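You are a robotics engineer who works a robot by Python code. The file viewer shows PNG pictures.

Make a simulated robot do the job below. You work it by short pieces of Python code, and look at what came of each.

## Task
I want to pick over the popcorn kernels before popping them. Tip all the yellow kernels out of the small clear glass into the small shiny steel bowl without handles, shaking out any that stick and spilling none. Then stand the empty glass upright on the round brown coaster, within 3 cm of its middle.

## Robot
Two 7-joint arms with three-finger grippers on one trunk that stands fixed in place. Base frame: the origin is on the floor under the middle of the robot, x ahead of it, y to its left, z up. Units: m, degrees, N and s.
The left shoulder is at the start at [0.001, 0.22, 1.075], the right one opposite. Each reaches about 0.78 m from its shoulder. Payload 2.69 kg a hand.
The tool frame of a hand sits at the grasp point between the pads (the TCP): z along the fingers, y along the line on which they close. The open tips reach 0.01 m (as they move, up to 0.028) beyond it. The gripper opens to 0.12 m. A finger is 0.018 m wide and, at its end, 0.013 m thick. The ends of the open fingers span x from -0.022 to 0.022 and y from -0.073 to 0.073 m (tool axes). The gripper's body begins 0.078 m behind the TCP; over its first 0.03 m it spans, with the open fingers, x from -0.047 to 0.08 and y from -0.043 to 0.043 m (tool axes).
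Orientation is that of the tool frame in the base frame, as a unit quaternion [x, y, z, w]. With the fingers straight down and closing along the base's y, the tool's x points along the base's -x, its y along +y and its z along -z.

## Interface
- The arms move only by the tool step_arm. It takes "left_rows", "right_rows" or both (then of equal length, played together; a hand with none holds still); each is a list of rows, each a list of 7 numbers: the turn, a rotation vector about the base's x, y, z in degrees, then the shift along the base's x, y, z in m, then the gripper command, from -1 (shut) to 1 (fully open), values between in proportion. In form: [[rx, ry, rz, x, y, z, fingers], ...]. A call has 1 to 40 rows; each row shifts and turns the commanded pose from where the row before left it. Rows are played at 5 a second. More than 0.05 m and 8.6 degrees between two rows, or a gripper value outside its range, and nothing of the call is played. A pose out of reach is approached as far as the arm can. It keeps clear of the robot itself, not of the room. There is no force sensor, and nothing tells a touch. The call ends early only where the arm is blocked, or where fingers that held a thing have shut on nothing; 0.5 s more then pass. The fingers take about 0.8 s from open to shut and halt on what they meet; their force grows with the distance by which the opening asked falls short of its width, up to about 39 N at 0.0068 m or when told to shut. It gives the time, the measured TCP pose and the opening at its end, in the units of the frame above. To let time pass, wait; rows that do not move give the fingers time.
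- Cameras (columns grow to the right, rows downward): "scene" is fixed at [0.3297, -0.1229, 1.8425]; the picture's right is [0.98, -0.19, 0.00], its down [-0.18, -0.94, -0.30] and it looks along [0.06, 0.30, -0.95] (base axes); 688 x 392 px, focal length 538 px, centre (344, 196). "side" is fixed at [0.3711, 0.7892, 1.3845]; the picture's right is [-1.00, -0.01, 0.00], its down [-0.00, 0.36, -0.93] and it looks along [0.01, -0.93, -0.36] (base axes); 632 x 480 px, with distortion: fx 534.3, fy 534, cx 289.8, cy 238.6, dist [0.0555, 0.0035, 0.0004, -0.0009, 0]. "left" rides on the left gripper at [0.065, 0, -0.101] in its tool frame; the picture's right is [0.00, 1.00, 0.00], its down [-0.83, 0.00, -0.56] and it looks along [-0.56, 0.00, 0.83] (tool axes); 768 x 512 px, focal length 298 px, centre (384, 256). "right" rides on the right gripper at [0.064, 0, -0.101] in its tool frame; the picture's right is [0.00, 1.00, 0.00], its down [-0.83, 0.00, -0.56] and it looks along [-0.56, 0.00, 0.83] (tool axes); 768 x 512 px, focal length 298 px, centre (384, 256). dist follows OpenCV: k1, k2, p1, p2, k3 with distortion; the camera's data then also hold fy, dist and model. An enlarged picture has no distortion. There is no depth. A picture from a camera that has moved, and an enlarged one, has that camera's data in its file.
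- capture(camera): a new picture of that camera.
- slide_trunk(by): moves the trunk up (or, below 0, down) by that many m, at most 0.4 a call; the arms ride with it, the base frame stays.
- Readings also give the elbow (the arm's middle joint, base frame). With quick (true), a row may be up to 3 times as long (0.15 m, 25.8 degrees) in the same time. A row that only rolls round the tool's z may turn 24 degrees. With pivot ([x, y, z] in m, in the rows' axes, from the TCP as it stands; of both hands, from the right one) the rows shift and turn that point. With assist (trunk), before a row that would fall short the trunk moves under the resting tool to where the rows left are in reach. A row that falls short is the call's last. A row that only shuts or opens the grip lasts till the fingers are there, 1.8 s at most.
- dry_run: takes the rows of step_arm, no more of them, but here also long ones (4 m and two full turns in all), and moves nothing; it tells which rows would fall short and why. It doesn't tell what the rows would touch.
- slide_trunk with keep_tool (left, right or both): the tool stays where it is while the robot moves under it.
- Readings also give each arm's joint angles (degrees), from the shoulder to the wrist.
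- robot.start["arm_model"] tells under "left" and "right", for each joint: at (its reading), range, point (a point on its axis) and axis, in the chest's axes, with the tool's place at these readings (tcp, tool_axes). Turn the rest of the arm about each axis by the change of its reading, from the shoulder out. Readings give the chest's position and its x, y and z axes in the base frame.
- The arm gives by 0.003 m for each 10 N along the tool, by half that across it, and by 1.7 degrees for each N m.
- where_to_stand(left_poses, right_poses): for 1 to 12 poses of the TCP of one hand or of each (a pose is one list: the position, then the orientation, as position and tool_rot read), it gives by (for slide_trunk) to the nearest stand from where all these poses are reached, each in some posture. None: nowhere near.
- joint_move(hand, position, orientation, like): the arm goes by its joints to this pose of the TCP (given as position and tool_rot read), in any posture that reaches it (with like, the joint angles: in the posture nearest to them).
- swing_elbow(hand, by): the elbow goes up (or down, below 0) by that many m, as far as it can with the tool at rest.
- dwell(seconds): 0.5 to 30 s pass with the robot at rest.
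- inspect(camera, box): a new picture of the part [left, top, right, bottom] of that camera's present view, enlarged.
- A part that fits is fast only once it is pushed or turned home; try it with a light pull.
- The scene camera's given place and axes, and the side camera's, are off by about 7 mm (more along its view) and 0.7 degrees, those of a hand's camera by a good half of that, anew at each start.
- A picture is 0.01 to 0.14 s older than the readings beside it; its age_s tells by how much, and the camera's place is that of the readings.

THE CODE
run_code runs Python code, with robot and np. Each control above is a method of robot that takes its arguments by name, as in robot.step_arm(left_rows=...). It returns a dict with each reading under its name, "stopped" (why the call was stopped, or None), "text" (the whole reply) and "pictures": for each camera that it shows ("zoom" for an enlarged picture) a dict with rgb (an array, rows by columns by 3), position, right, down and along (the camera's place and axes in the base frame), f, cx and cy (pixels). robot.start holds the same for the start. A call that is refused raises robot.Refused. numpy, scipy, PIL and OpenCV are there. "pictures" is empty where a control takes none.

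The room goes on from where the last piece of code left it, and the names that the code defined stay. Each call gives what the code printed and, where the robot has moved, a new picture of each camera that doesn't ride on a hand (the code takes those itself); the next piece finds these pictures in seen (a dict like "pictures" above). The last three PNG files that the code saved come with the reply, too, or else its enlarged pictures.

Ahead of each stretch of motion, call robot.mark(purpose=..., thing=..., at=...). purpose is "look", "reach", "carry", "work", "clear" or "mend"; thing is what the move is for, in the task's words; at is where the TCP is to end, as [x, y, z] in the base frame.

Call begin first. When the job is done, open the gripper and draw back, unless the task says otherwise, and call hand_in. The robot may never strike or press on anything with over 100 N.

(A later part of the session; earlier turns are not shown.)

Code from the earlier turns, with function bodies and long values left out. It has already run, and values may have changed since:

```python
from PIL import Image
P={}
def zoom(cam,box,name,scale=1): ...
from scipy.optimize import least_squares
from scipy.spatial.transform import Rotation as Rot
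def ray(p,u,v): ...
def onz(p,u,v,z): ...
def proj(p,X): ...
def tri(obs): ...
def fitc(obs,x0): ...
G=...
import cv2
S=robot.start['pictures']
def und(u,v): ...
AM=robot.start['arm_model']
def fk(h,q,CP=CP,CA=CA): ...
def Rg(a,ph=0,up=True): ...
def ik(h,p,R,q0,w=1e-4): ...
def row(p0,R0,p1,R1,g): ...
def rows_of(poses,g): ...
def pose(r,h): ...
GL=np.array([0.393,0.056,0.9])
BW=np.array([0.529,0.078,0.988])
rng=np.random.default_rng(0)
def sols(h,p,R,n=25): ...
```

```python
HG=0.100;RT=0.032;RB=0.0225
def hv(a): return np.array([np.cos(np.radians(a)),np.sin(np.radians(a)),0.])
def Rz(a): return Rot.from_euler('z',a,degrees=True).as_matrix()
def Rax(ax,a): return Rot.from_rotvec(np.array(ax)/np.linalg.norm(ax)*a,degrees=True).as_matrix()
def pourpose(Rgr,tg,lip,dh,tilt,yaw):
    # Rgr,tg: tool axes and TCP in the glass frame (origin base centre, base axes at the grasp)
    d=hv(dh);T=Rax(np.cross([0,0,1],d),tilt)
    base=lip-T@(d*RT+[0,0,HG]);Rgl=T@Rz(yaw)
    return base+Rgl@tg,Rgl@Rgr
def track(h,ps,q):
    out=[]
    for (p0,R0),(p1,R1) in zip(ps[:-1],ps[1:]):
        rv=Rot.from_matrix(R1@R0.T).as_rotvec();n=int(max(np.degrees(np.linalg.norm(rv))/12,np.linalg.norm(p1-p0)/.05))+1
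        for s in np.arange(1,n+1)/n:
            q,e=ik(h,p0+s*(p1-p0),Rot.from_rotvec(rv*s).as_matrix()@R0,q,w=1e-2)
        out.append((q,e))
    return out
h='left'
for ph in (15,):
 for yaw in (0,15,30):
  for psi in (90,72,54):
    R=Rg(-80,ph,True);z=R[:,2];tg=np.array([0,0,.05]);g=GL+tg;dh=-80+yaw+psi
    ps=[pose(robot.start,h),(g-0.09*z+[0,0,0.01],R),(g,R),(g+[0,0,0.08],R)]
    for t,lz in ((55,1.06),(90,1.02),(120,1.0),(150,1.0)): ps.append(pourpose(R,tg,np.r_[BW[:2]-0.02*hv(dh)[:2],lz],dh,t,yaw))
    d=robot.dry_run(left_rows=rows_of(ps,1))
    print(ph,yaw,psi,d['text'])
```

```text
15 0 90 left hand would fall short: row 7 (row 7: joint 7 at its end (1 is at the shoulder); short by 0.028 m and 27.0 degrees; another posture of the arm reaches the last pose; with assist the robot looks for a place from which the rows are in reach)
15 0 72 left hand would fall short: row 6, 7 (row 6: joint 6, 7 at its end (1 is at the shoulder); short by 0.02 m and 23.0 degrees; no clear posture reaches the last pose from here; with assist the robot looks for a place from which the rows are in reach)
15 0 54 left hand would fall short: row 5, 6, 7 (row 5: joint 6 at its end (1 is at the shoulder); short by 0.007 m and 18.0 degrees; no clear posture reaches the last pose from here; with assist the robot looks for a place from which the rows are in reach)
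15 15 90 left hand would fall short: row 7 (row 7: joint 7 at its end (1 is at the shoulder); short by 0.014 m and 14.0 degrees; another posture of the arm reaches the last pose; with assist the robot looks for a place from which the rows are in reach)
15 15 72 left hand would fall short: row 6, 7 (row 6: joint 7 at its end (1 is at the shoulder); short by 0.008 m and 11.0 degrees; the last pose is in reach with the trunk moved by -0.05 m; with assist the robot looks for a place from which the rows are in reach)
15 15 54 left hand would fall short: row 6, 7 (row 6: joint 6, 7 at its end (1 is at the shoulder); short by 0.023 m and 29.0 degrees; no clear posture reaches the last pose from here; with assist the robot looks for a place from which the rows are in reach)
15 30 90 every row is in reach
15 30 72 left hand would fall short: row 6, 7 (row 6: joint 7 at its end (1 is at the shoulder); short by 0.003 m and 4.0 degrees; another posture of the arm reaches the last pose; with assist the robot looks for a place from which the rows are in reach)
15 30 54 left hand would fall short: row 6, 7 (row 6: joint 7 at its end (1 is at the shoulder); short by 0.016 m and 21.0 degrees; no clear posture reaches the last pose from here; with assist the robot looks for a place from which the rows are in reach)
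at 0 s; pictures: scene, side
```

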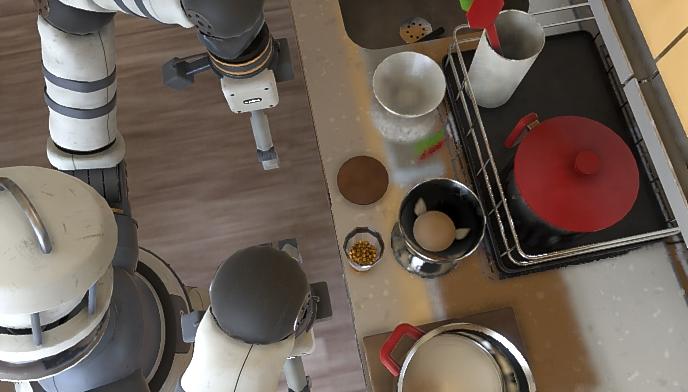

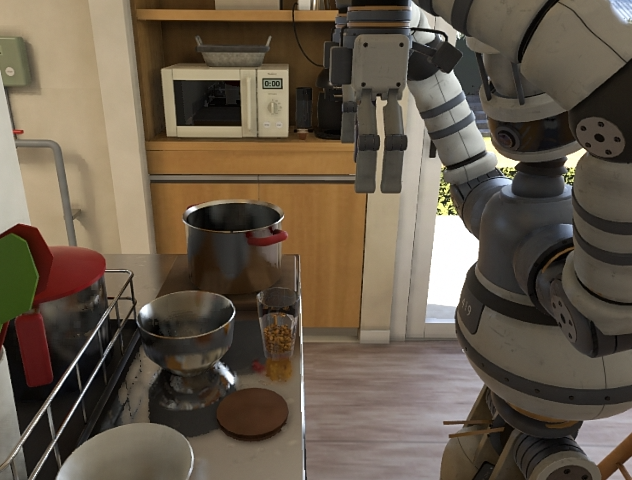

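```python
def cand(h,a,ph,yaw,psi,tmax=150,roll=False):
    R=Rg(a,ph,True);z=R[:,2];tg=np.array([0,0,.05]);g=GL+tg;dh=a+yaw+psi
    ps=[pose(robot.start,h),(g-0.09*z+[0,0,0.01],R),(g,R),(g+[0,0,0.08],R)]
    for t,lz in ((55,1.06),(90,1.02),(120,1.0),(tmax,1.0)): ps.append(pourpose(R,tg,np.r_[BW[:2]-0.02*hv(dh)[:2],lz],dh,t,yaw))
    return ps
for h,a,ph,yaw,psi,q0 in [('left',-80,15,30,90,[117,53,51,111,21,-27,62]),('left',-80,15,10,105,[117,53,51,111,21,-27,62]),('left',-80,15,55,-90,[117,53,51,111,21,-27,62]),
        ('right',64,15,-34,-90,[90,43,83,123,16,19,67]),('right',64,15,-34,-90,[113,36,57,123,149,-22,-54])]:
    ps=cand(h,a,ph,yaw,psi)
    print(h,a,ph,yaw,psi,robot.dry_run(**{h+'_rows':rows_of(ps,1)})['text'])
    for (q,e),(p,R) in zip(track(h,ps,np.array(AM[h]['at'])),ps[1:]): print('   ',p.round(3),q.round(0),round(e,3),fk(h,q)[2][[3,5]].round(2).tolist())
```

```text
left -80 15 30 90 every row is in reach
    [0.378 0.142 0.983] [131.  67.  41. 111.   7. -41.  76.] 0.0 [[0.12, 0.48, 1.13], [0.34, 0.35, 1.04]]
    [0.393 0.056 0.95 ] [114.  54.  54. 111.  17. -27.  66.] 0.0 [[0.19, 0.45, 1.12], [0.36, 0.27, 1.01]]
    [0.393 0.056 1.03 ] [131.  54.  49. 113.  16. -29.  79.] 0.0 [[0.17, 0.44, 1.17], [0.36, 0.27, 1.09]]
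    [0.468 0.027 1.058] [120.  49.  63. 110.  51.  -7. 105.] 0.0 [[0.2, 0.42, 1.15], [0.37, 0.22, 1.09]]
    [0.475 0.033 1.052] [115.  49.  62. 106.  63. -20. 123.] 0.0 [[0.21, 0.42, 1.13], [0.38, 0.23, 1.05]]
    [0.493 0.048 1.053] [111.  48.  61. 102.  71. -30. 143.] 0.0 [[0.21, 0.42, 1.11], [0.39, 0.24, 1.02]]
    [0.516 0.067 1.059] [108.  48.  62.  99.  79. -34. 163.] 0.0 [[0.21, 0.42, 1.1], [0.4, 0.25, 1.01]]
left -80 15 10 105 every row is in reach
    [0.378 0.142 0.983] [131.  67.  41. 111.   7. -41.  76.] 0.0 [[0.12, 0.48, 1.13], [0.34, 0.35, 1.04]]
    [0.393 0.056 0.95 ] [114.  54.  54. 111.  17. -27.  66.] 0.0 [[0.19, 0.45, 1.12], [0.36, 0.27, 1.01]]
    [0.393 0.056 1.03 ] [131.  54.  49. 113.  16. -29.  79.] 0.0 [[0.17, 0.44, 1.17], [0.36, 0.27, 1.09]]
    [0.464 0.033 1.058] [115.  46.  58.  98.  46. -36. 102.] 0.0 [[0.22, 0.41, 1.13], [0.41, 0.25, 1.05]]
    [0.472 0.038 1.052] [106.  46.  62.  99.  63. -41. 114.] 0.0 [[0.22, 0.41, 1.1], [0.4, 0.24, 1.0]]
    [0.49  0.051 1.053] [101.  47.  66. 101.  78. -43. 127.] 0.0 [[0.22, 0.42, 1.08], [0.39, 0.23, 0.98]]
    [0.515 0.068 1.059] [ 99.  48.  69. 104.  96. -40. 139.] 0.0 [[0.22, 0.42, 1.07], [0.38, 0.23, 0.98]]
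left -80 15 55 -90 every row is in reach
    [0.378 0.142 0.983] [131.  67.  41. 111.   7. -41.  76.] 0.0 [[0.12, 0.48, 1.13], [0.34, 0.35, 1.04]]
    [0.393 0.056 0.95 ] [114.  54.  54. 111.  17. -27.  66.] 0.0 [[0.19, 0.45, 1.12], [0.36, 0.27, 1.01]]
    [0.393 0.056 1.03 ] [131.  54.  49. 113.  16. -29.  79.] 0.0 [[0.17, 0.44, 1.17], [0.36, 0.27, 1.09]]
    [0.563 0.15  1.058] [139.  36.  39. 115.   4.  47.  71.] 0.0 [[0.2, 0.38, 1.22], [0.35, 0.2, 1.09]]
    [0.559 0.141 1.052] [139.  25.  29. 116.  -5.  63.  55.] 0.0 [[0.22, 0.33, 1.24], [0.34, 0.18, 1.05]]
    [0.549 0.121 1.053] [139.  13.  22. 117.  -9.  75.  39.] 0.0 [[0.23, 0.28, 1.25], [0.34, 0.17, 1.02]]
    [0.536 0.094 1.059] [140.   1.  14. 117. -11.  84.  23.] 0.0 [[0.23, 0.22, 1.25], [0.33, 0.16, 1.01]]
right 64 15 -34 -90 every row is in reach
    [ 0.355 -0.022  0.983] [118.  58.  58. 136. -15.  11. 105.] 0.0 [[0.17, -0.45, 1.12], [0.26, -0.21, 1.04]]
    [0.393 0.056 0.95 ] [106.  39.  65. 123. -17.  19. 108.] 0.0 [[0.24, -0.38, 1.1], [0.3, -0.14, 1.01]]
    [0.393 0.056 1.03 ] [124.  39.  62. 125.  -5.  15. 111.] 0.0 [[0.22, -0.38, 1.17], [0.3, -0.14, 1.09]]
    [0.489 0.147 1.058] [104.  15.  85. 103.  13.  45. 144.] 0.0 [[0.29, -0.27, 1.11], [0.33, -0.0, 1.09]]
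    [0.494 0.139 1.052] [ 83.  17. 101. 103.   0.  39. 165.] 0.0 [[0.28, -0.28, 1.01], [0.34, -0.02, 1.05]]
    [0.505 0.119 1.053] [ 62.  13. 122. 102.  -4.  33. 172.] 0.0 [[0.25, -0.26, 0.92], [0.35, -0.03, 1.02]]
    [0.52  0.093 1.059] [ 45.   1. 142. 102.   1.  29. 172.] 0.0 [[0.2, -0.21, 0.86], [0.35, -0.04, 1.01]]
right 64 15 -34 -90 every row is in reach
    [ 0.355 -0.022  0.983] [118.  58.  58. 136. -15.  11. 105.] 0.0 [[0.17, -0.45, 1.12], [0.26, -0.21, 1.04]]
    [0.393 0.056 0.95 ] [106.  39.  65. 123. -17.  19. 108.] 0.0 [[0.24, -0.38, 1.1], [0.3, -0.14, 1.01]]
    [0.393 0.056 1.03 ] [124.  39.  62. 125.  -5.  15. 111.] 0.0 [[0.22, -0.38, 1.17], [0.3, -0.14, 1.09]]
    [0.489 0.147 1.058] [104.  15.  85. 103.  13.  45. 144.] 0.0 [[0.29, -0.27, 1.11], [0.33, -0.0, 1.09]]
    [0.494 0.139 1.052] [ 83.  17. 101. 103.   0.  39. 165.] 0.0 [[0.28, -0.28, 1.01], [0.34, -0.02, 1.05]]
    [0.505 0.119 1.053] [ 62.  13. 122. 102.  -4.  33. 172.] 0.0 [[0.25, -0.26, 0.92], [0.35, -0.03, 1.02]]
    [0.52  0.093 1.059] [ 45.   1. 142. 102.   1.  29. 172.] 0.0 [[0.2, -0.21, 0.86], [0.35, -0.04, 1.01]]
at 0 s; pictures: scene, side
```

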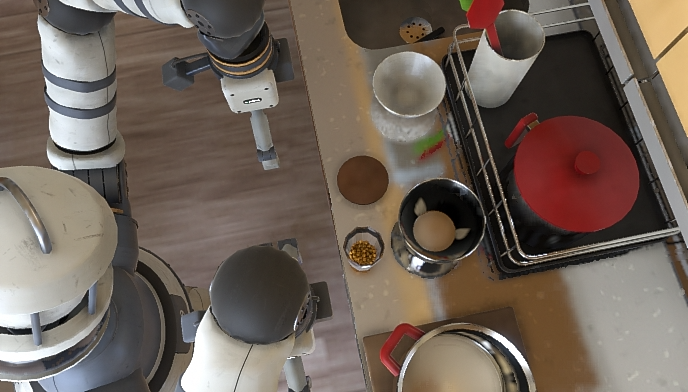

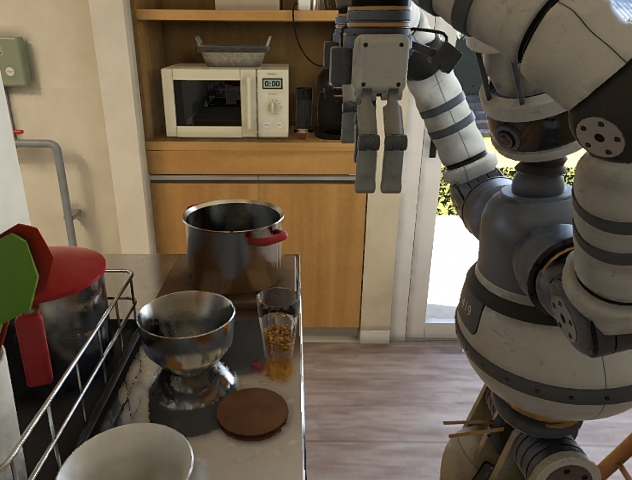

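```python
from PIL import ImageDraw
p0,R0=pose(robot.start,'left')
p=zoom('side',[300,0,500,205],'hand',2)
im=Image.open('hand.png');dr=ImageDraw.Draw(im)
for x in np.arange(-0.06,0.121,0.02):
    a,b=proj(p,[p0+R0@[x,0,0.02],p0+R0@[x,0,-0.2]])*2;dr.line([*a,*b],fill=(0,255,0));dr.text(tuple(a-[10,40]),'%.2f'%x,fill=(255,0,0))
for z in np.arange(-0.2,0.021,0.02):
    a,b=proj(p,[p0+R0@[-.06,0,z],p0+R0@[.12,0,z]])*2;dr.line([*a,*b],fill=(0,255,0));dr.text(tuple(a-[40,5]),'%.2f'%z,fill=(255,0,0))
im.save('hand.png')
p=zoom('scene',[150,10,310,180],'hand2',2)
```

```text
at 0 s; pictures: hand.png, hand2.png
```

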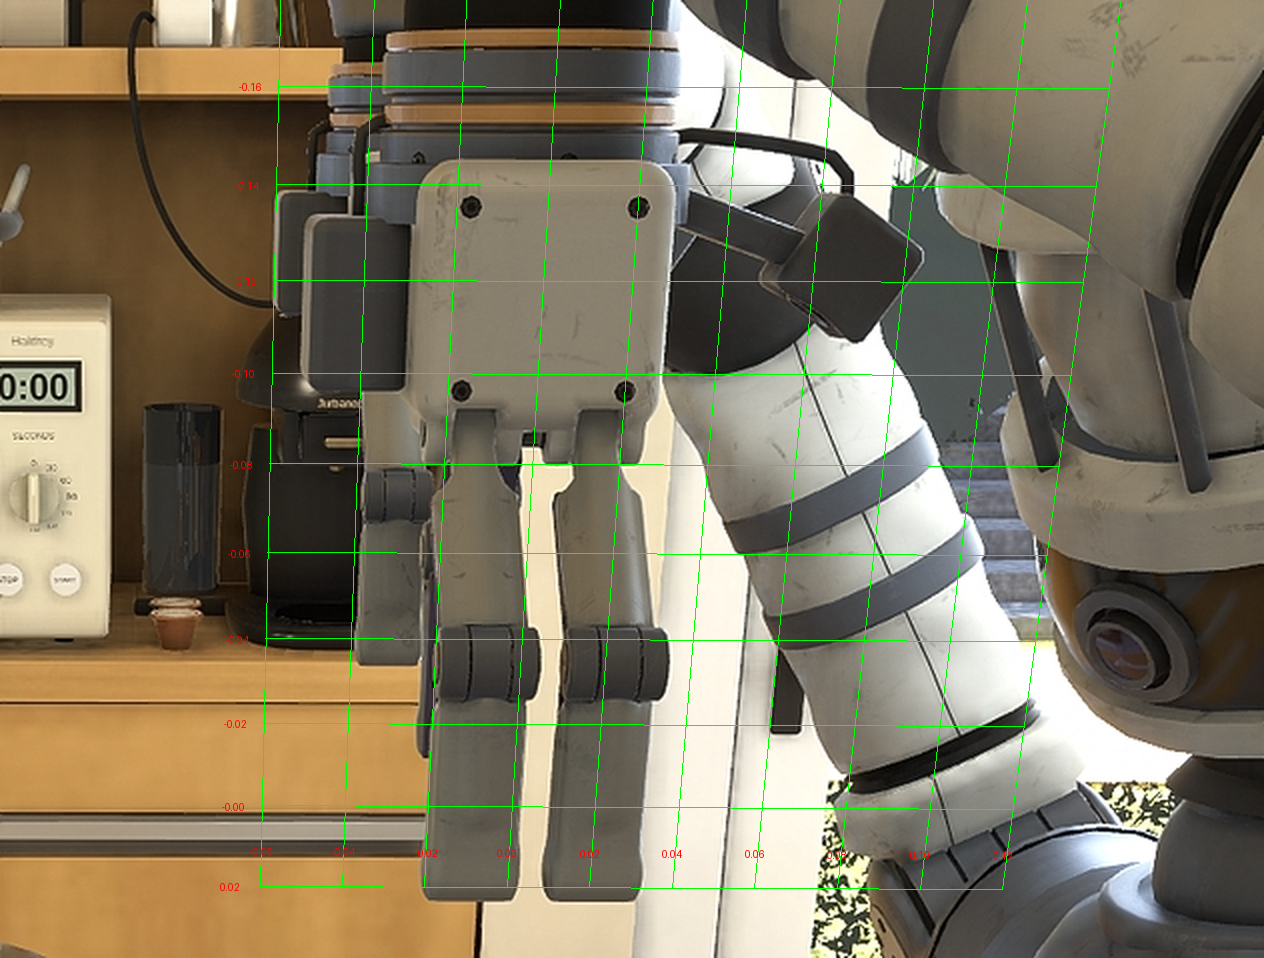

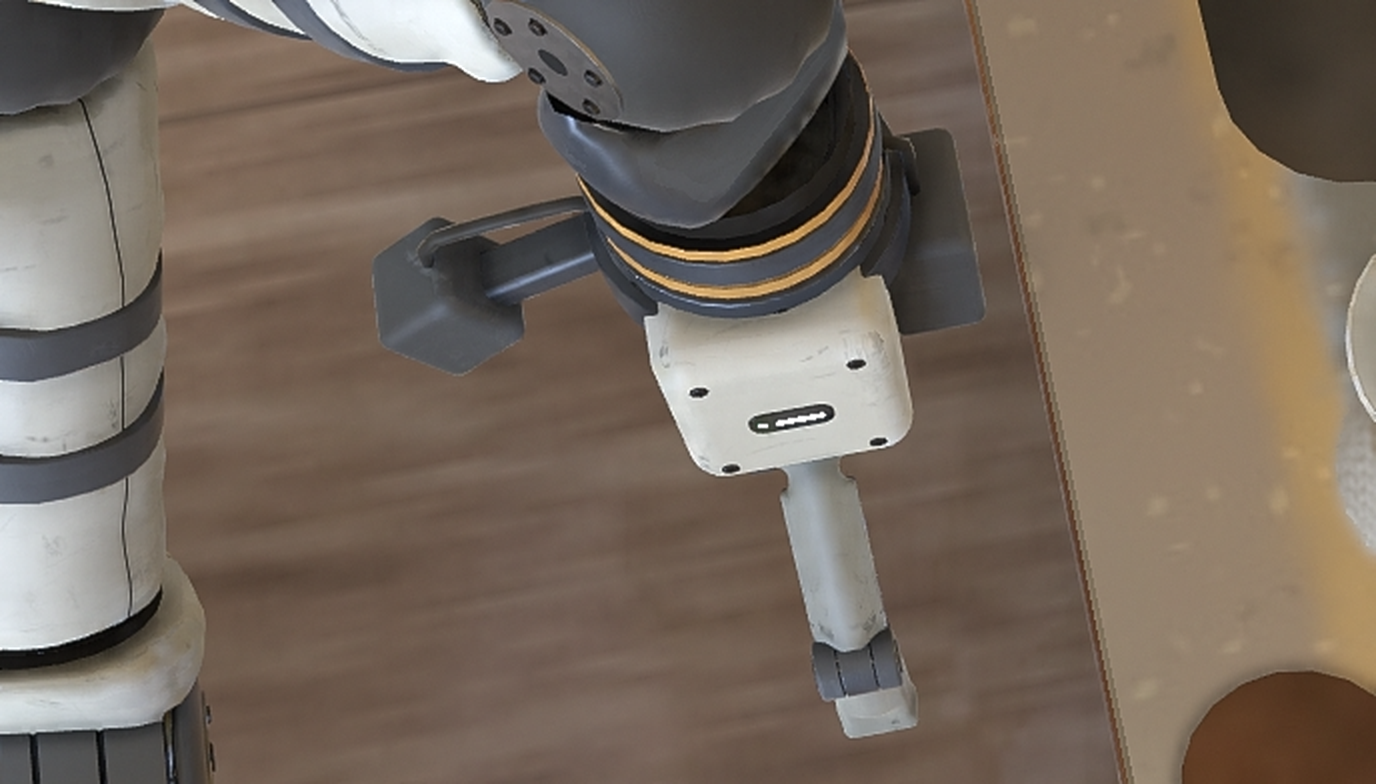

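```python
from scipy.spatial import cKDTree
from scipy.interpolate import PchipInterpolator as PCH
GL=np.array([0.3925,0.0575,0.8995]);BW=np.array([0.5275,0.0795,0.987]);CO=np.array([0.4225,0.199,0.906])
def box(x,y,z,s=.005):
    g=np.stack(np.meshgrid(*[np.linspace(a,b,int((b-a)/s)+2) for a,b in (x,y,z)],indexing='ij'),-1)
    m=np.ones(g.shape[:3],bool);m[1:-1,1:-1,1:-1]=False
    return g[m]
def rev(c,prof,s=.004):
    o=[]
    for (r0,z0),(r1,z1) in zip(prof[:-1],prof[1:]):
        for t in np.linspace(0,1,int(np.hypot(r1-r0,z1-z0)/s)+2):
            r=r0+t*(r1-r0);a=np.linspace(0,2*np.pi,int(6.3*r/s)+2)
            o.append(np.c_[c[0]+r*np.cos(a),c[1]+r*np.sin(a),a*0+z0+t*(z1-z0)])
    return np.vstack(o)
def handpts(w):
    h=w/2
    return {'f2':np.vstack([box((-.024,.024),(h,h+.014),(-.02,.028)),box((-.024,.024),(h-.003,h+.02),(-.078,-.005))]),
     'f1':np.vstack([box((-.011,.011),(-h-.014,-h),(-.02,.028)),box((-.012,.012),(-h-.02,-h+.003),(-.078,-.005))]),
     'body':np.vstack([box((-.028,.028),(-.043,.043),(-.145,-.078)),box((-.049,-.027),(-.027,.027),(-.135,-.09))]),
     'cam':box((.045,.09),(-.017,.017),(-.145,-.098)),
     'wrist':rev([0,0],[(.036,-.145),(.036,-.18),(.048,-.2),(.048,-.26)],.008)}
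glasspts=rev([0,0],[(0,0),(.0235,0),(.034,HG)])
OB={'bowl':rev(BW,[(0,.903),(.037,.903),(.066,.94),(.072,.988)]),
    'white':rev([.535,.345],[(.035,.9),(.072,.97)]),
    'coaster':rev(CO,[(0,.906),(.048,.906)]),
    'pot':np.vstack([rev([.48,-.19],[(.1,.91),(.1,1.065)],.008),box((.375,.445),(-.14,-.07),(1.02,1.045))]),
    'rack':box((.60,.62),(-.04,.5),(.9,1.01),.008),'red':rev([.745,.095],[(.095,.92),(.095,1.06),(0,1.09)],.008)}
TR={k:cKDTree(v) for k,v in OB.items()}
def clear(p,R,w,held=None,extra={}):
    parts={k:v@R.T+p for k,v in handpts(w).items()}
    if held is not None:
        Rgr,tg=held;Rgl=R@Rgr.T;parts['glass']=(glasspts-tg)@Rgl.T+p
    o=[]
    for k,v in parts.items():
        o.append((round(float(v[:,2].min()-.9),3),k,'counter'))
        for n,t in {**TR,**extra}.items(): o.append((round(float(t.query(v,distance_upper_bound=.08)[0].min()),3),k,n))
    return sorted(o)[:4]
RG=Rg(-80,10);RG=Rax(RG[:,2],5)@RG
tg=np.array([0,0,.056])-0.001*RG[:,1]
gp=GL+tg
print(RG.round(3),gp,clear(gp,RG,.086,extra={'gl':cKDTree(glasspts+GL)}))
for yaw,psi in ((18,98),(25,95),(10,105)):
    dh=-80+yaw+psi;print('---',yaw,psi)
    ps=[pose(robot.start,'left'),(gp-.09*RG[:,2],RG),(gp,RG),(gp+[0,0,.05],RG)]
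    for t,lz in ((50,1.055),(70,1.028),(80,1.018),(90,1.012),(105,1.003),(120,.995),(145,.99)):
        ps.append(pourpose(RG,tg,np.r_[BW[:2]-0.022*hv(dh)[:2],lz],dh,t,yaw))
    print(robot.dry_run(left_rows=rows_of(ps,1))['text'])
    for (q,e),(p,R) in zip(track('left',ps,np.array(AM['left']['at'])),ps[1:]): print('   ',p.round(3),q.round(0),clear(p,R,.058,(RG,tg)))
```

```text
[[-0.056 -0.984  0.171]
 [-0.185 -0.158 -0.97 ]
 [ 0.981 -0.086 -0.174]] [0.39348369 0.05765808 0.95558583] [(0.004, 'f1', 'bowl'), (0.009, 'f1', 'gl'), (0.009, 'f2', 'gl'), (0.019, 'body', 'coaster')]
--- 18 98
every row is in reach
    [0.378 0.145 0.971] [123.  68.  45. 109.  12. -43.  62.] [(0.009, 'glass', 'coaster'), (0.015, 'glass', 'counter'), (0.036, 'body', 'coaster'), (0.036, 'body', 'counter')]
    [0.393 0.058 0.956] [111.  56.  56. 110.  23. -30.  53.] [(-0.001, 'glass', 'counter'), (0.018, 'f1', 'bowl'), (0.019, 'body', 'coaster'), (0.021, 'body', 'counter')]
    [0.393 0.058 1.006] [121.  56.  53. 112.  22. -30.  62.] [(0.018, 'f1', 'bowl'), (0.037, 'glass', 'bowl'), (0.049, 'glass', 'counter'), (0.051, 'body', 'bowl')]
    [0.466 0.035 1.051] [113.  50.  64. 107.  54. -20.  84.] [(0.02, 'body', 'bowl'), (0.02, 'f1', 'bowl'), (0.026, 'glass', 'bowl'), (0.059, 'glass', 'pot')]
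    [0.468 0.036 1.042] [109.  50.  65. 106.  63. -24.  93.] [(0.002, 'f1', 'bowl'), (0.013, 'body', 'bowl'), (0.025, 'glass', 'bowl'), (0.054, 'cam', 'bowl')]
    [0.47  0.038 1.041] [107.  50.  66. 106.  66. -26.  98.] [(0.001, 'f1', 'bowl'), (0.008, 'body', 'bowl'), (0.025, 'glass', 'bowl'), (0.041, 'cam', 'bowl')]
    [0.474 0.041 1.043] [106.  50.  66. 106.  70. -28. 103.] [(0.001, 'f1', 'bowl'), (0.004, 'body', 'bowl'), (0.027, 'glass', 'bowl'), (0.033, 'cam', 'bowl')]
    [0.482 0.046 1.044] [104.  50.  67. 105.  75. -30. 112.] [(0.001, 'f1', 'bowl'), (0.002, 'body', 'bowl'), (0.017, 'cam', 'bowl'), (0.03, 'glass', 'bowl')]
    [0.492 0.053 1.044] [103.  50.  67. 105.  81. -31. 122.] [(0.001, 'body', 'bowl'), (0.002, 'f1', 'bowl'), (0.012, 'cam', 'bowl'), (0.033, 'glass', 'bowl')]
    [0.51  0.067 1.044] [101.  50.  69. 104.  89. -31. 138.] [(0.001, 'body', 'bowl'), (0.002, 'f1', 'bowl'), (0.014, 'cam', 'bowl'), (0.028, 'cam', 'coaster')]
--- 25 95
every row is in reach
    [0.378 0.145 0.971] [123.  68.  45. 109.  12. -43.  62.] [(0.009, 'glass', 'coaster'), (0.015, 'glass', 'counter'), (0.036, 'body', 'coaster'), (0.036, 'body', 'counter')]
    [0.393 0.058 0.956] [111.  56.  56. 110.  23. -30.  53.] [(-0.001, 'glass', 'counter'), (0.018, 'f1', 'bowl'), (0.019, 'body', 'coaster'), (0.021, 'body', 'counter')]
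    [0.393 0.058 1.006] [121.  56.  53. 112.  22. -30.  62.] [(0.018, 'f1', 'bowl'), (0.037, 'glass', 'bowl'), (0.049, 'glass', 'counter'), (0.051, 'body', 'bowl')]
    [0.47  0.031 1.051] [102.  53.  81. 112.  59.  -4.  76.] [(0.023, 'f1', 'bowl'), (0.025, 'body', 'bowl'), (0.026, 'glass', 'bowl'), (0.052, 'glass', 'pot')]
    [0.471 0.032 1.042] [ 97.  53.  83. 111.  68.  -8.  84.] [(0.004, 'f1', 'bowl'), (0.018, 'body', 'bowl'), (0.025, 'glass', 'bowl'), (0.049, 'glass', 'pot')]
    [0.473 0.034 1.041] [ 95.  53.  83. 110.  71. -11.  89.] [(0.001, 'f1', 'bowl'), (0.012, 'body', 'bowl'), (0.025, 'glass', 'bowl'), (0.046, 'cam', 'bowl')]
    [0.477 0.037 1.043] [ 95.  52.  83. 110.  74. -13.  95.] [(0.002, 'f1', 'bowl'), (0.008, 'body', 'bowl'), (0.027, 'glass', 'bowl'), (0.037, 'cam', 'bowl')]
    [0.484 0.043 1.044] [ 94.  52.  83. 109.  79. -16. 105.] [(0.001, 'body', 'bowl'), (0.001, 'f1', 'bowl'), (0.021, 'cam', 'bowl'), (0.03, 'glass', 'bowl')]
    [0.493 0.051 1.044] [ 92.  52.  83. 107.  83. -19. 115.] [(0.002, 'f1', 'bowl'), (0.003, 'body', 'bowl'), (0.013, 'cam', 'bowl'), (0.033, 'glass', 'bowl')]
    [0.511 0.065 1.044] [ 90.  52.  84. 106.  91. -21. 131.] [(0.002, 'body', 'bowl'), (0.004, 'f1', 'bowl'), (0.015, 'cam', 'bowl'), (0.032, 'cam', 'coaster')]
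--- 10 105
every row is in reach
    [0.378 0.145 0.971] [123.  68.  45. 109.  12. -43.  62.] [(0.009, 'glass', 'coaster'), (0.015, 'glass', 'counter'), (0.036, 'body', 'coaster'), (0.036, 'body', 'counter')]
    [0.393 0.058 0.956] [111.  56.  56. 110.  23. -30.  53.] [(-0.001, 'glass', 'counter'), (0.018, 'f1', 'bowl'), (0.019, 'body', 'coaster'), (0.021, 'body', 'counter')]
    [0.393 0.058 1.006] [121.  56.  53. 112.  22. -30.  62.] [(0.018, 'f1', 'bowl'), (0.037, 'glass', 'bowl'), (0.049, 'glass', 'counter'), (0.051, 'body', 'bowl')]
    [0.466 0.036 1.051] [112.  48.  62. 101.  51. -33.  86.] [(0.009, 'body', 'bowl'), (0.015, 'f1', 'bowl'), (0.026, 'glass', 'bowl'), (0.059, 'wrist', 'white')]
    [0.467 0.037 1.042] [106.  48.  64. 102.  61. -35.  92.] [(0.001, 'f1', 'bowl'), (0.003, 'body', 'bowl'), (0.025, 'glass', 'bowl'), (0.043, 'cam', 'bowl')]
    [0.47  0.039 1.041] [103.  48.  65. 102.  65. -36.  96.] [(0.001, 'body', 'bowl'), (0.001, 'f1', 'bowl'), (0.025, 'glass', 'bowl'), (0.031, 'cam', 'bowl')]
    [0.474 0.041 1.043] [102.  48.  66. 103.  70. -37. 100.] [(0.0, 'f1', 'bowl'), (0.001, 'body', 'bowl'), (0.022, 'cam', 'bowl'), (0.027, 'glass', 'bowl')]
    [0.481 0.047 1.044] [100.  49.  68. 104.  78. -37. 106.] [(0.001, 'body', 'bowl'), (0.001, 'f1', 'bowl'), (0.009, 'cam', 'bowl'), (0.023, 'wrist', 'counter')]
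    [0.491 0.054 1.044] [ 98.  49.  69. 105.  86. -37. 113.] [(0.001, 'body', 'bowl'), (0.002, 'f1', 'bowl'), (0.009, 'cam', 'bowl'), (0.018, 'wrist', 'counter')]
    [0.51  0.067 1.044] [ 96.  50.  72. 107. 100. -36. 124.] [(0.001, 'body', 'bowl'), (0.002, 'f1', 'bowl'), (0.01, 'cam', 'bowl'), (0.02, 'cam', 'coaster')]
at 0 s; pictures: scene, side
```

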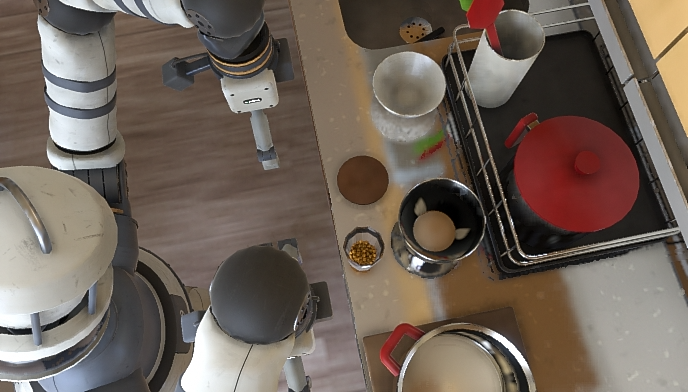

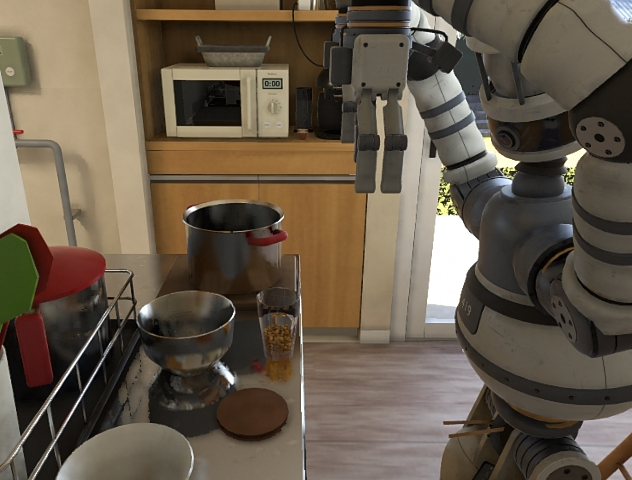

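```python
def ease(n,a=.25):
    t=(np.arange(n)+.5)/n;v=np.minimum(1,np.minimum(t,1-t)/a);return np.cumsum(v)/v.sum()
def bez(cp,s):
    cp=[np.array(c,float) for c in cp]
    while len(cp)>1: cp=[a+(b-a)*s for a,b in zip(cp[:-1],cp[1:])]
    return cp[0]
def slerp(R0,R1,s): return Rot.from_rotvec(Rot.from_matrix(R1@R0.T).as_rotvec()*s).as_matrix()@R0
def gcmd(w): return w/.06-1
cmd=pose(robot.start,'left')
def mk(ps,gs):
    gs=np.broadcast_to(gs,len(ps));a=[cmd]+list(ps)
    return [row(*a[i],*a[i+1],gs[i]) for i in range(len(ps))]
def play(ps,gs,**k):
    global cmd,last
    last=robot.step_arm(left_rows=mk(ps,gs),**k);cmd=ps[-1]
    p,R=pose(last,'left')
    print(last['text']);print('err',(p-cmd[0]).round(4),Rot.from_matrix(R@cmd[1].T).as_rotvec(degrees=True).round(2))
    return last
pre=gp-0.075*RG[:,2]+0.002*RG[:,1]
ss=ease(24)
ps=[(bez([cmd[0],cmd[0]+[.07,.01,-.08],pre-.05*RG[:,2]+[0,0,.04],pre],s),slerp(cmd[1],RG,min(1,s*1.04))) for s in ss]
gs=1+(gcmd(.084)-1)*np.clip((np.arange(24)-8)/8,0,1)
rw=np.array(mk(ps,gs));print(np.linalg.norm(rw[:,:3],axis=1).max(),np.linalg.norm(rw[:,3:6],axis=1).max())
print(robot.dry_run(left_rows=rw.tolist())['text'])
gl={'gl':cKDTree(glasspts+GL)}
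for (q,e),(p,R),g in zip(track('left',[cmd]+ps,np.array(AM['left']['at'])),ps,gs): print(p.round(3),q.round(0),round(e,3),fk('left',q)[2][5].round(2),clear(p,R,(g+1)*.06,extra=gl)[:1])
```

```text
6.8015259607083625 0.018526189454408565
every row is in reach
[0.283 0.197 1.235] [ 168.   30.   60.   77.  -35. -115.   44.] 0.0 [0.28 0.2  1.46] [(0.307, 'f2', 'counter')]
[0.286 0.197 1.232] [ 167.   30.   60.   77.  -34. -114.   44.] 0.0 [0.29 0.2  1.45] [(0.302, 'f2', 'counter')]
[0.29  0.198 1.226] [ 166.   31.   59.   76.  -33. -114.   46.] 0.0 [0.3  0.21 1.45] [(0.293, 'f2', 'counter')]
[0.297 0.198 1.218] [ 165.   32.   58.   76.  -32. -112.   48.] 0.0 [0.31 0.22 1.44] [(0.281, 'f2', 'counter')]
[0.304 0.199 1.206] [ 163.   33.   57.   76.  -30. -111.   50.] 0.0 [0.33 0.23 1.42] [(0.266, 'f2', 'counter')]
[0.313 0.199 1.192] [ 161.   35.   55.   77.  -28. -108.   53.] 0.0 [0.34 0.25 1.4 ] [(0.247, 'f2', 'counter')]
[0.321 0.198 1.176] [ 159.   37.   54.   78.  -26. -105.   56.] 0.0 [0.36 0.27 1.38] [(0.226, 'f2', 'counter')]
[0.329 0.197 1.159] [ 157.   39.   53.   79.  -24. -102.   59.] 0.0 [0.37 0.28 1.36] [(0.205, 'f2', 'counter')]
[0.336 0.195 1.142] [154.  42.  51.  81. -22. -98.  61.] 0.0 [0.38 0.3  1.33] [(0.185, 'f2', 'counter')]
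[0.343 0.192 1.125] [152.  44.  50.  82. -20. -94.  63.] 0.0 [0.39 0.31 1.3 ] [(0.166, 'f2', 'counter')]
[0.348 0.189 1.108] [150.  47.  49.  85. -18. -89.  66.] 0.0 [0.39 0.32 1.28] [(0.149, 'f2', 'counter')]
[0.353 0.185 1.091] [148.  50.  48.  87. -16. -85.  67.] 0.0 [0.4  0.33 1.25] [(0.132, 'f2', 'counter')]
[0.358 0.181 1.074] [146.  52.  46.  90. -13. -80.  69.] 0.0 [0.4  0.34 1.22] [(0.116, 'f2', 'counter')]
[0.362 0.176 1.057] [144.  55.  45.  92. -11. -75.  70.] 0.0 [0.39 0.35 1.19] [(0.07, 'f1', 'gl')]
[0.365 0.171 1.042] [141.  57.  45.  95.  -9. -69.  70.] 0.0 [0.39 0.36 1.16] [(0.058, 'f1', 'gl')]
[0.368 0.165 1.027] [138.  60.  44.  98.  -6. -64.  71.] 0.0 [0.38 0.36 1.13] [(0.049, 'f1', 'gl')]
[0.371 0.159 1.013] [135.  62.  44. 101.  -3. -59.  70.] 0.0 [0.38 0.36 1.1 ] [(0.041, 'f1', 'gl')]
[0.373 0.153 1.   ] [132.  64.  44. 104.   0. -53.  69.] 0.0 [0.37 0.36 1.07] [(0.034, 'f1', 'gl')]
[0.375 0.146 0.989] [128.  65.  44. 106.   4. -49.  67.] 0.0 [0.36 0.36 1.05] [(0.031, 'f1', 'gl')]
[0.377 0.141 0.981] [125.  67.  45. 108.   8. -45.  65.] 0.0 [0.35 0.35 1.03] [(0.028, 'f1', 'bowl')]
[0.378 0.136 0.975] [122.  68.  47. 110.  12. -42.  63.] 0.0 [0.34 0.35 1.01] [(0.026, 'f1', 'bowl')]
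[0.378 0.133 0.971] [121.  67.  47. 110.  13. -41.  62.] 0.0 [0.34 0.35 1.01] [(0.024, 'f1', 'bowl')]
[0.379 0.131 0.969] [120.  67.  47. 110.  13. -40.  61.] 0.0 [0.34 0.34 1.01] [(0.024, 'f1', 'bowl')]
[0.379 0.13  0.968] [120.  67.  48. 110.  13. -40.  61.] 0.0 [0.34 0.34 1.01] [(0.024, 'f1', 'bowl')]
at 0 s; pictures: scene, side
```

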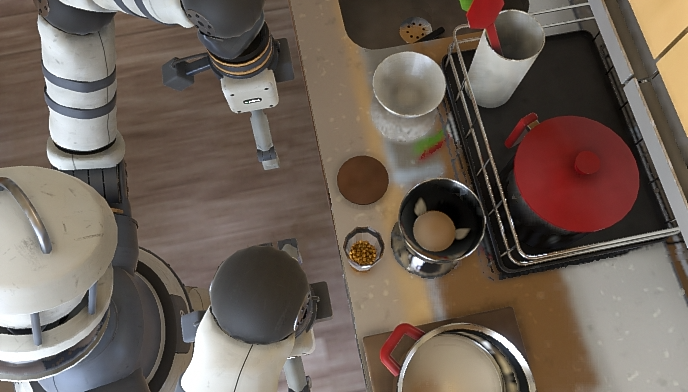

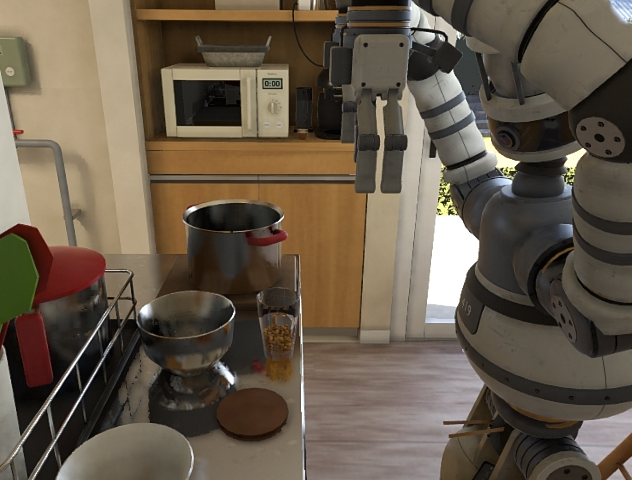

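```python
robot.mark(purpose='reach',thing='small clear glass',at=gp.round(4).tolist())
play(ps,gs)
def cap(c,name,scale=1.5,over=None):
    p=robot.capture(camera=c)['pictures'][c];P[name]=p
    im=Image.fromarray(p['rgb']);im=im.resize((int(im.width*scale),int(im.height*scale)),Image.LANCZOS)
    if over is not None:
        d=ImageDraw.Draw(im)
        for u,v in proj(p,over)*scale: d.ellipse([u-1.5,v-1.5,u+1.5,v+1.5],fill=(0,255,0))
    im.save(name+'.png');return p
def ring(c,r,n=10,a0=28): return np.array([np.array(c)+r*hv(a0+360*i/n) for i in range(n)])
ov=np.vstack([ring(GL,.0235),ring(GL+[0,0,HG],.034),ring(BW,.071,36)])
cap('left','l1',1.8,ov)
```

```text
clock: 5.3
left_position: [0.379, 0.1296, 0.9697]
left_tool_rot: [0.565, -0.518, 0.509, 0.392]
left_grip_width: 0.0835
left_joint angles: [121.3, 66.6, 46.1, 110.0, 13.9, -41.0, 60.8]
left_elbow: [0.1304, 0.4757, 1.1143]
right_position: [0.2742, -0.0586, 1.2355]
right_tool_rot: [0.0, 1.0, -0.001, 0.001]
right_grip_width: 0.1197
right_joint angles: [161.4, 12.0, 72.3, 68.0, -30.5, -111.9, 58.0]
right_elbow: [0.1379, -0.2538, 1.3335]
left joints allow a turn about the tool's z of: [280.0, -150.0]
trunk travel left (down, up): [-0.438, 0.0]
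chest position: [-0.0186, 0.0021, 1.0779]
chest axes: [[0.9923, 0.0, -0.1237], [0.0, 1.0, 0.0], [0.1237, 0.0, 0.9923]]
err [ 0.0003 -0.0005  0.0013] [ 0.05  0.09 -0.1 ]
at 5 s; pictures: scene, side, l1.png
```

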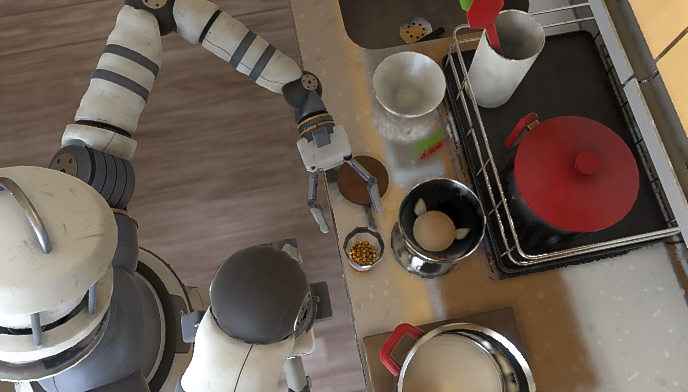

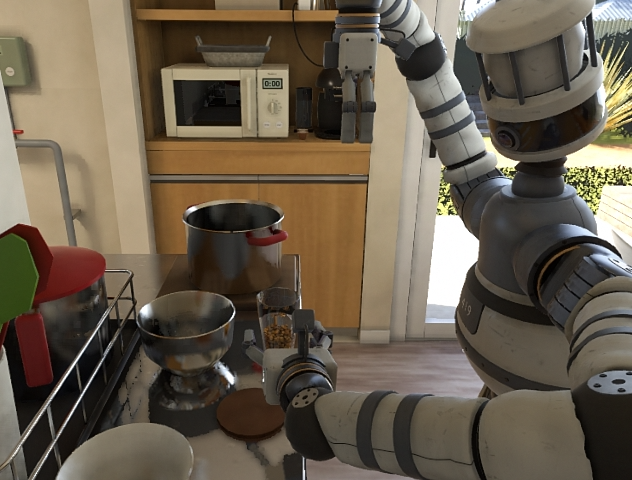

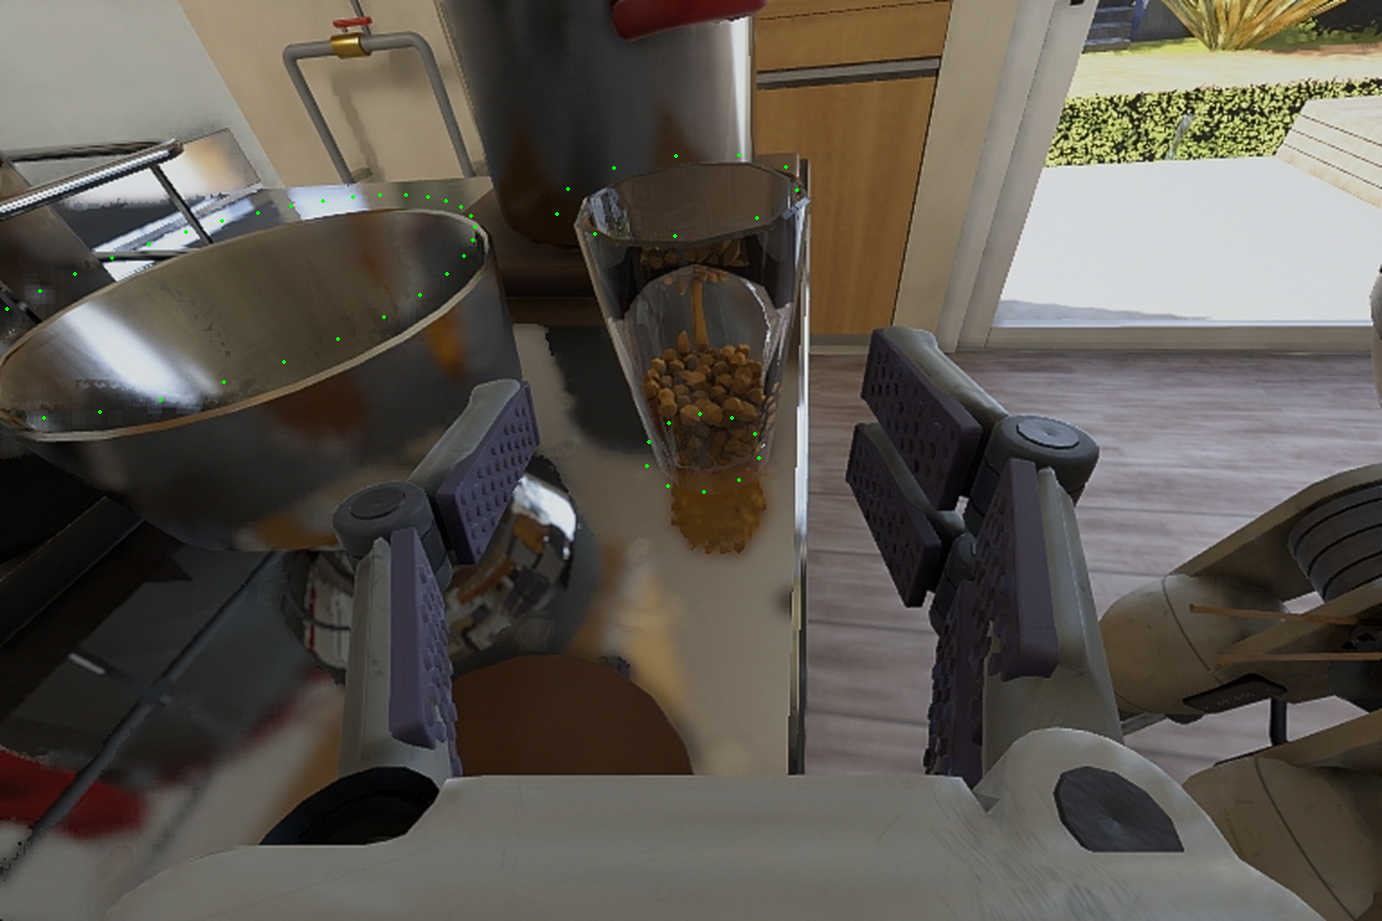

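```python
zoom('left',[280,75,500,295],'l1z',2)
zoom('scene',[290,160,410,280],'sc2',2)
zoom('left',[0,90,300,290],'l1b',1.5)
r1=last
```

```text
at 5 s; pictures: l1z.png, sc2.png, l1b.png
```

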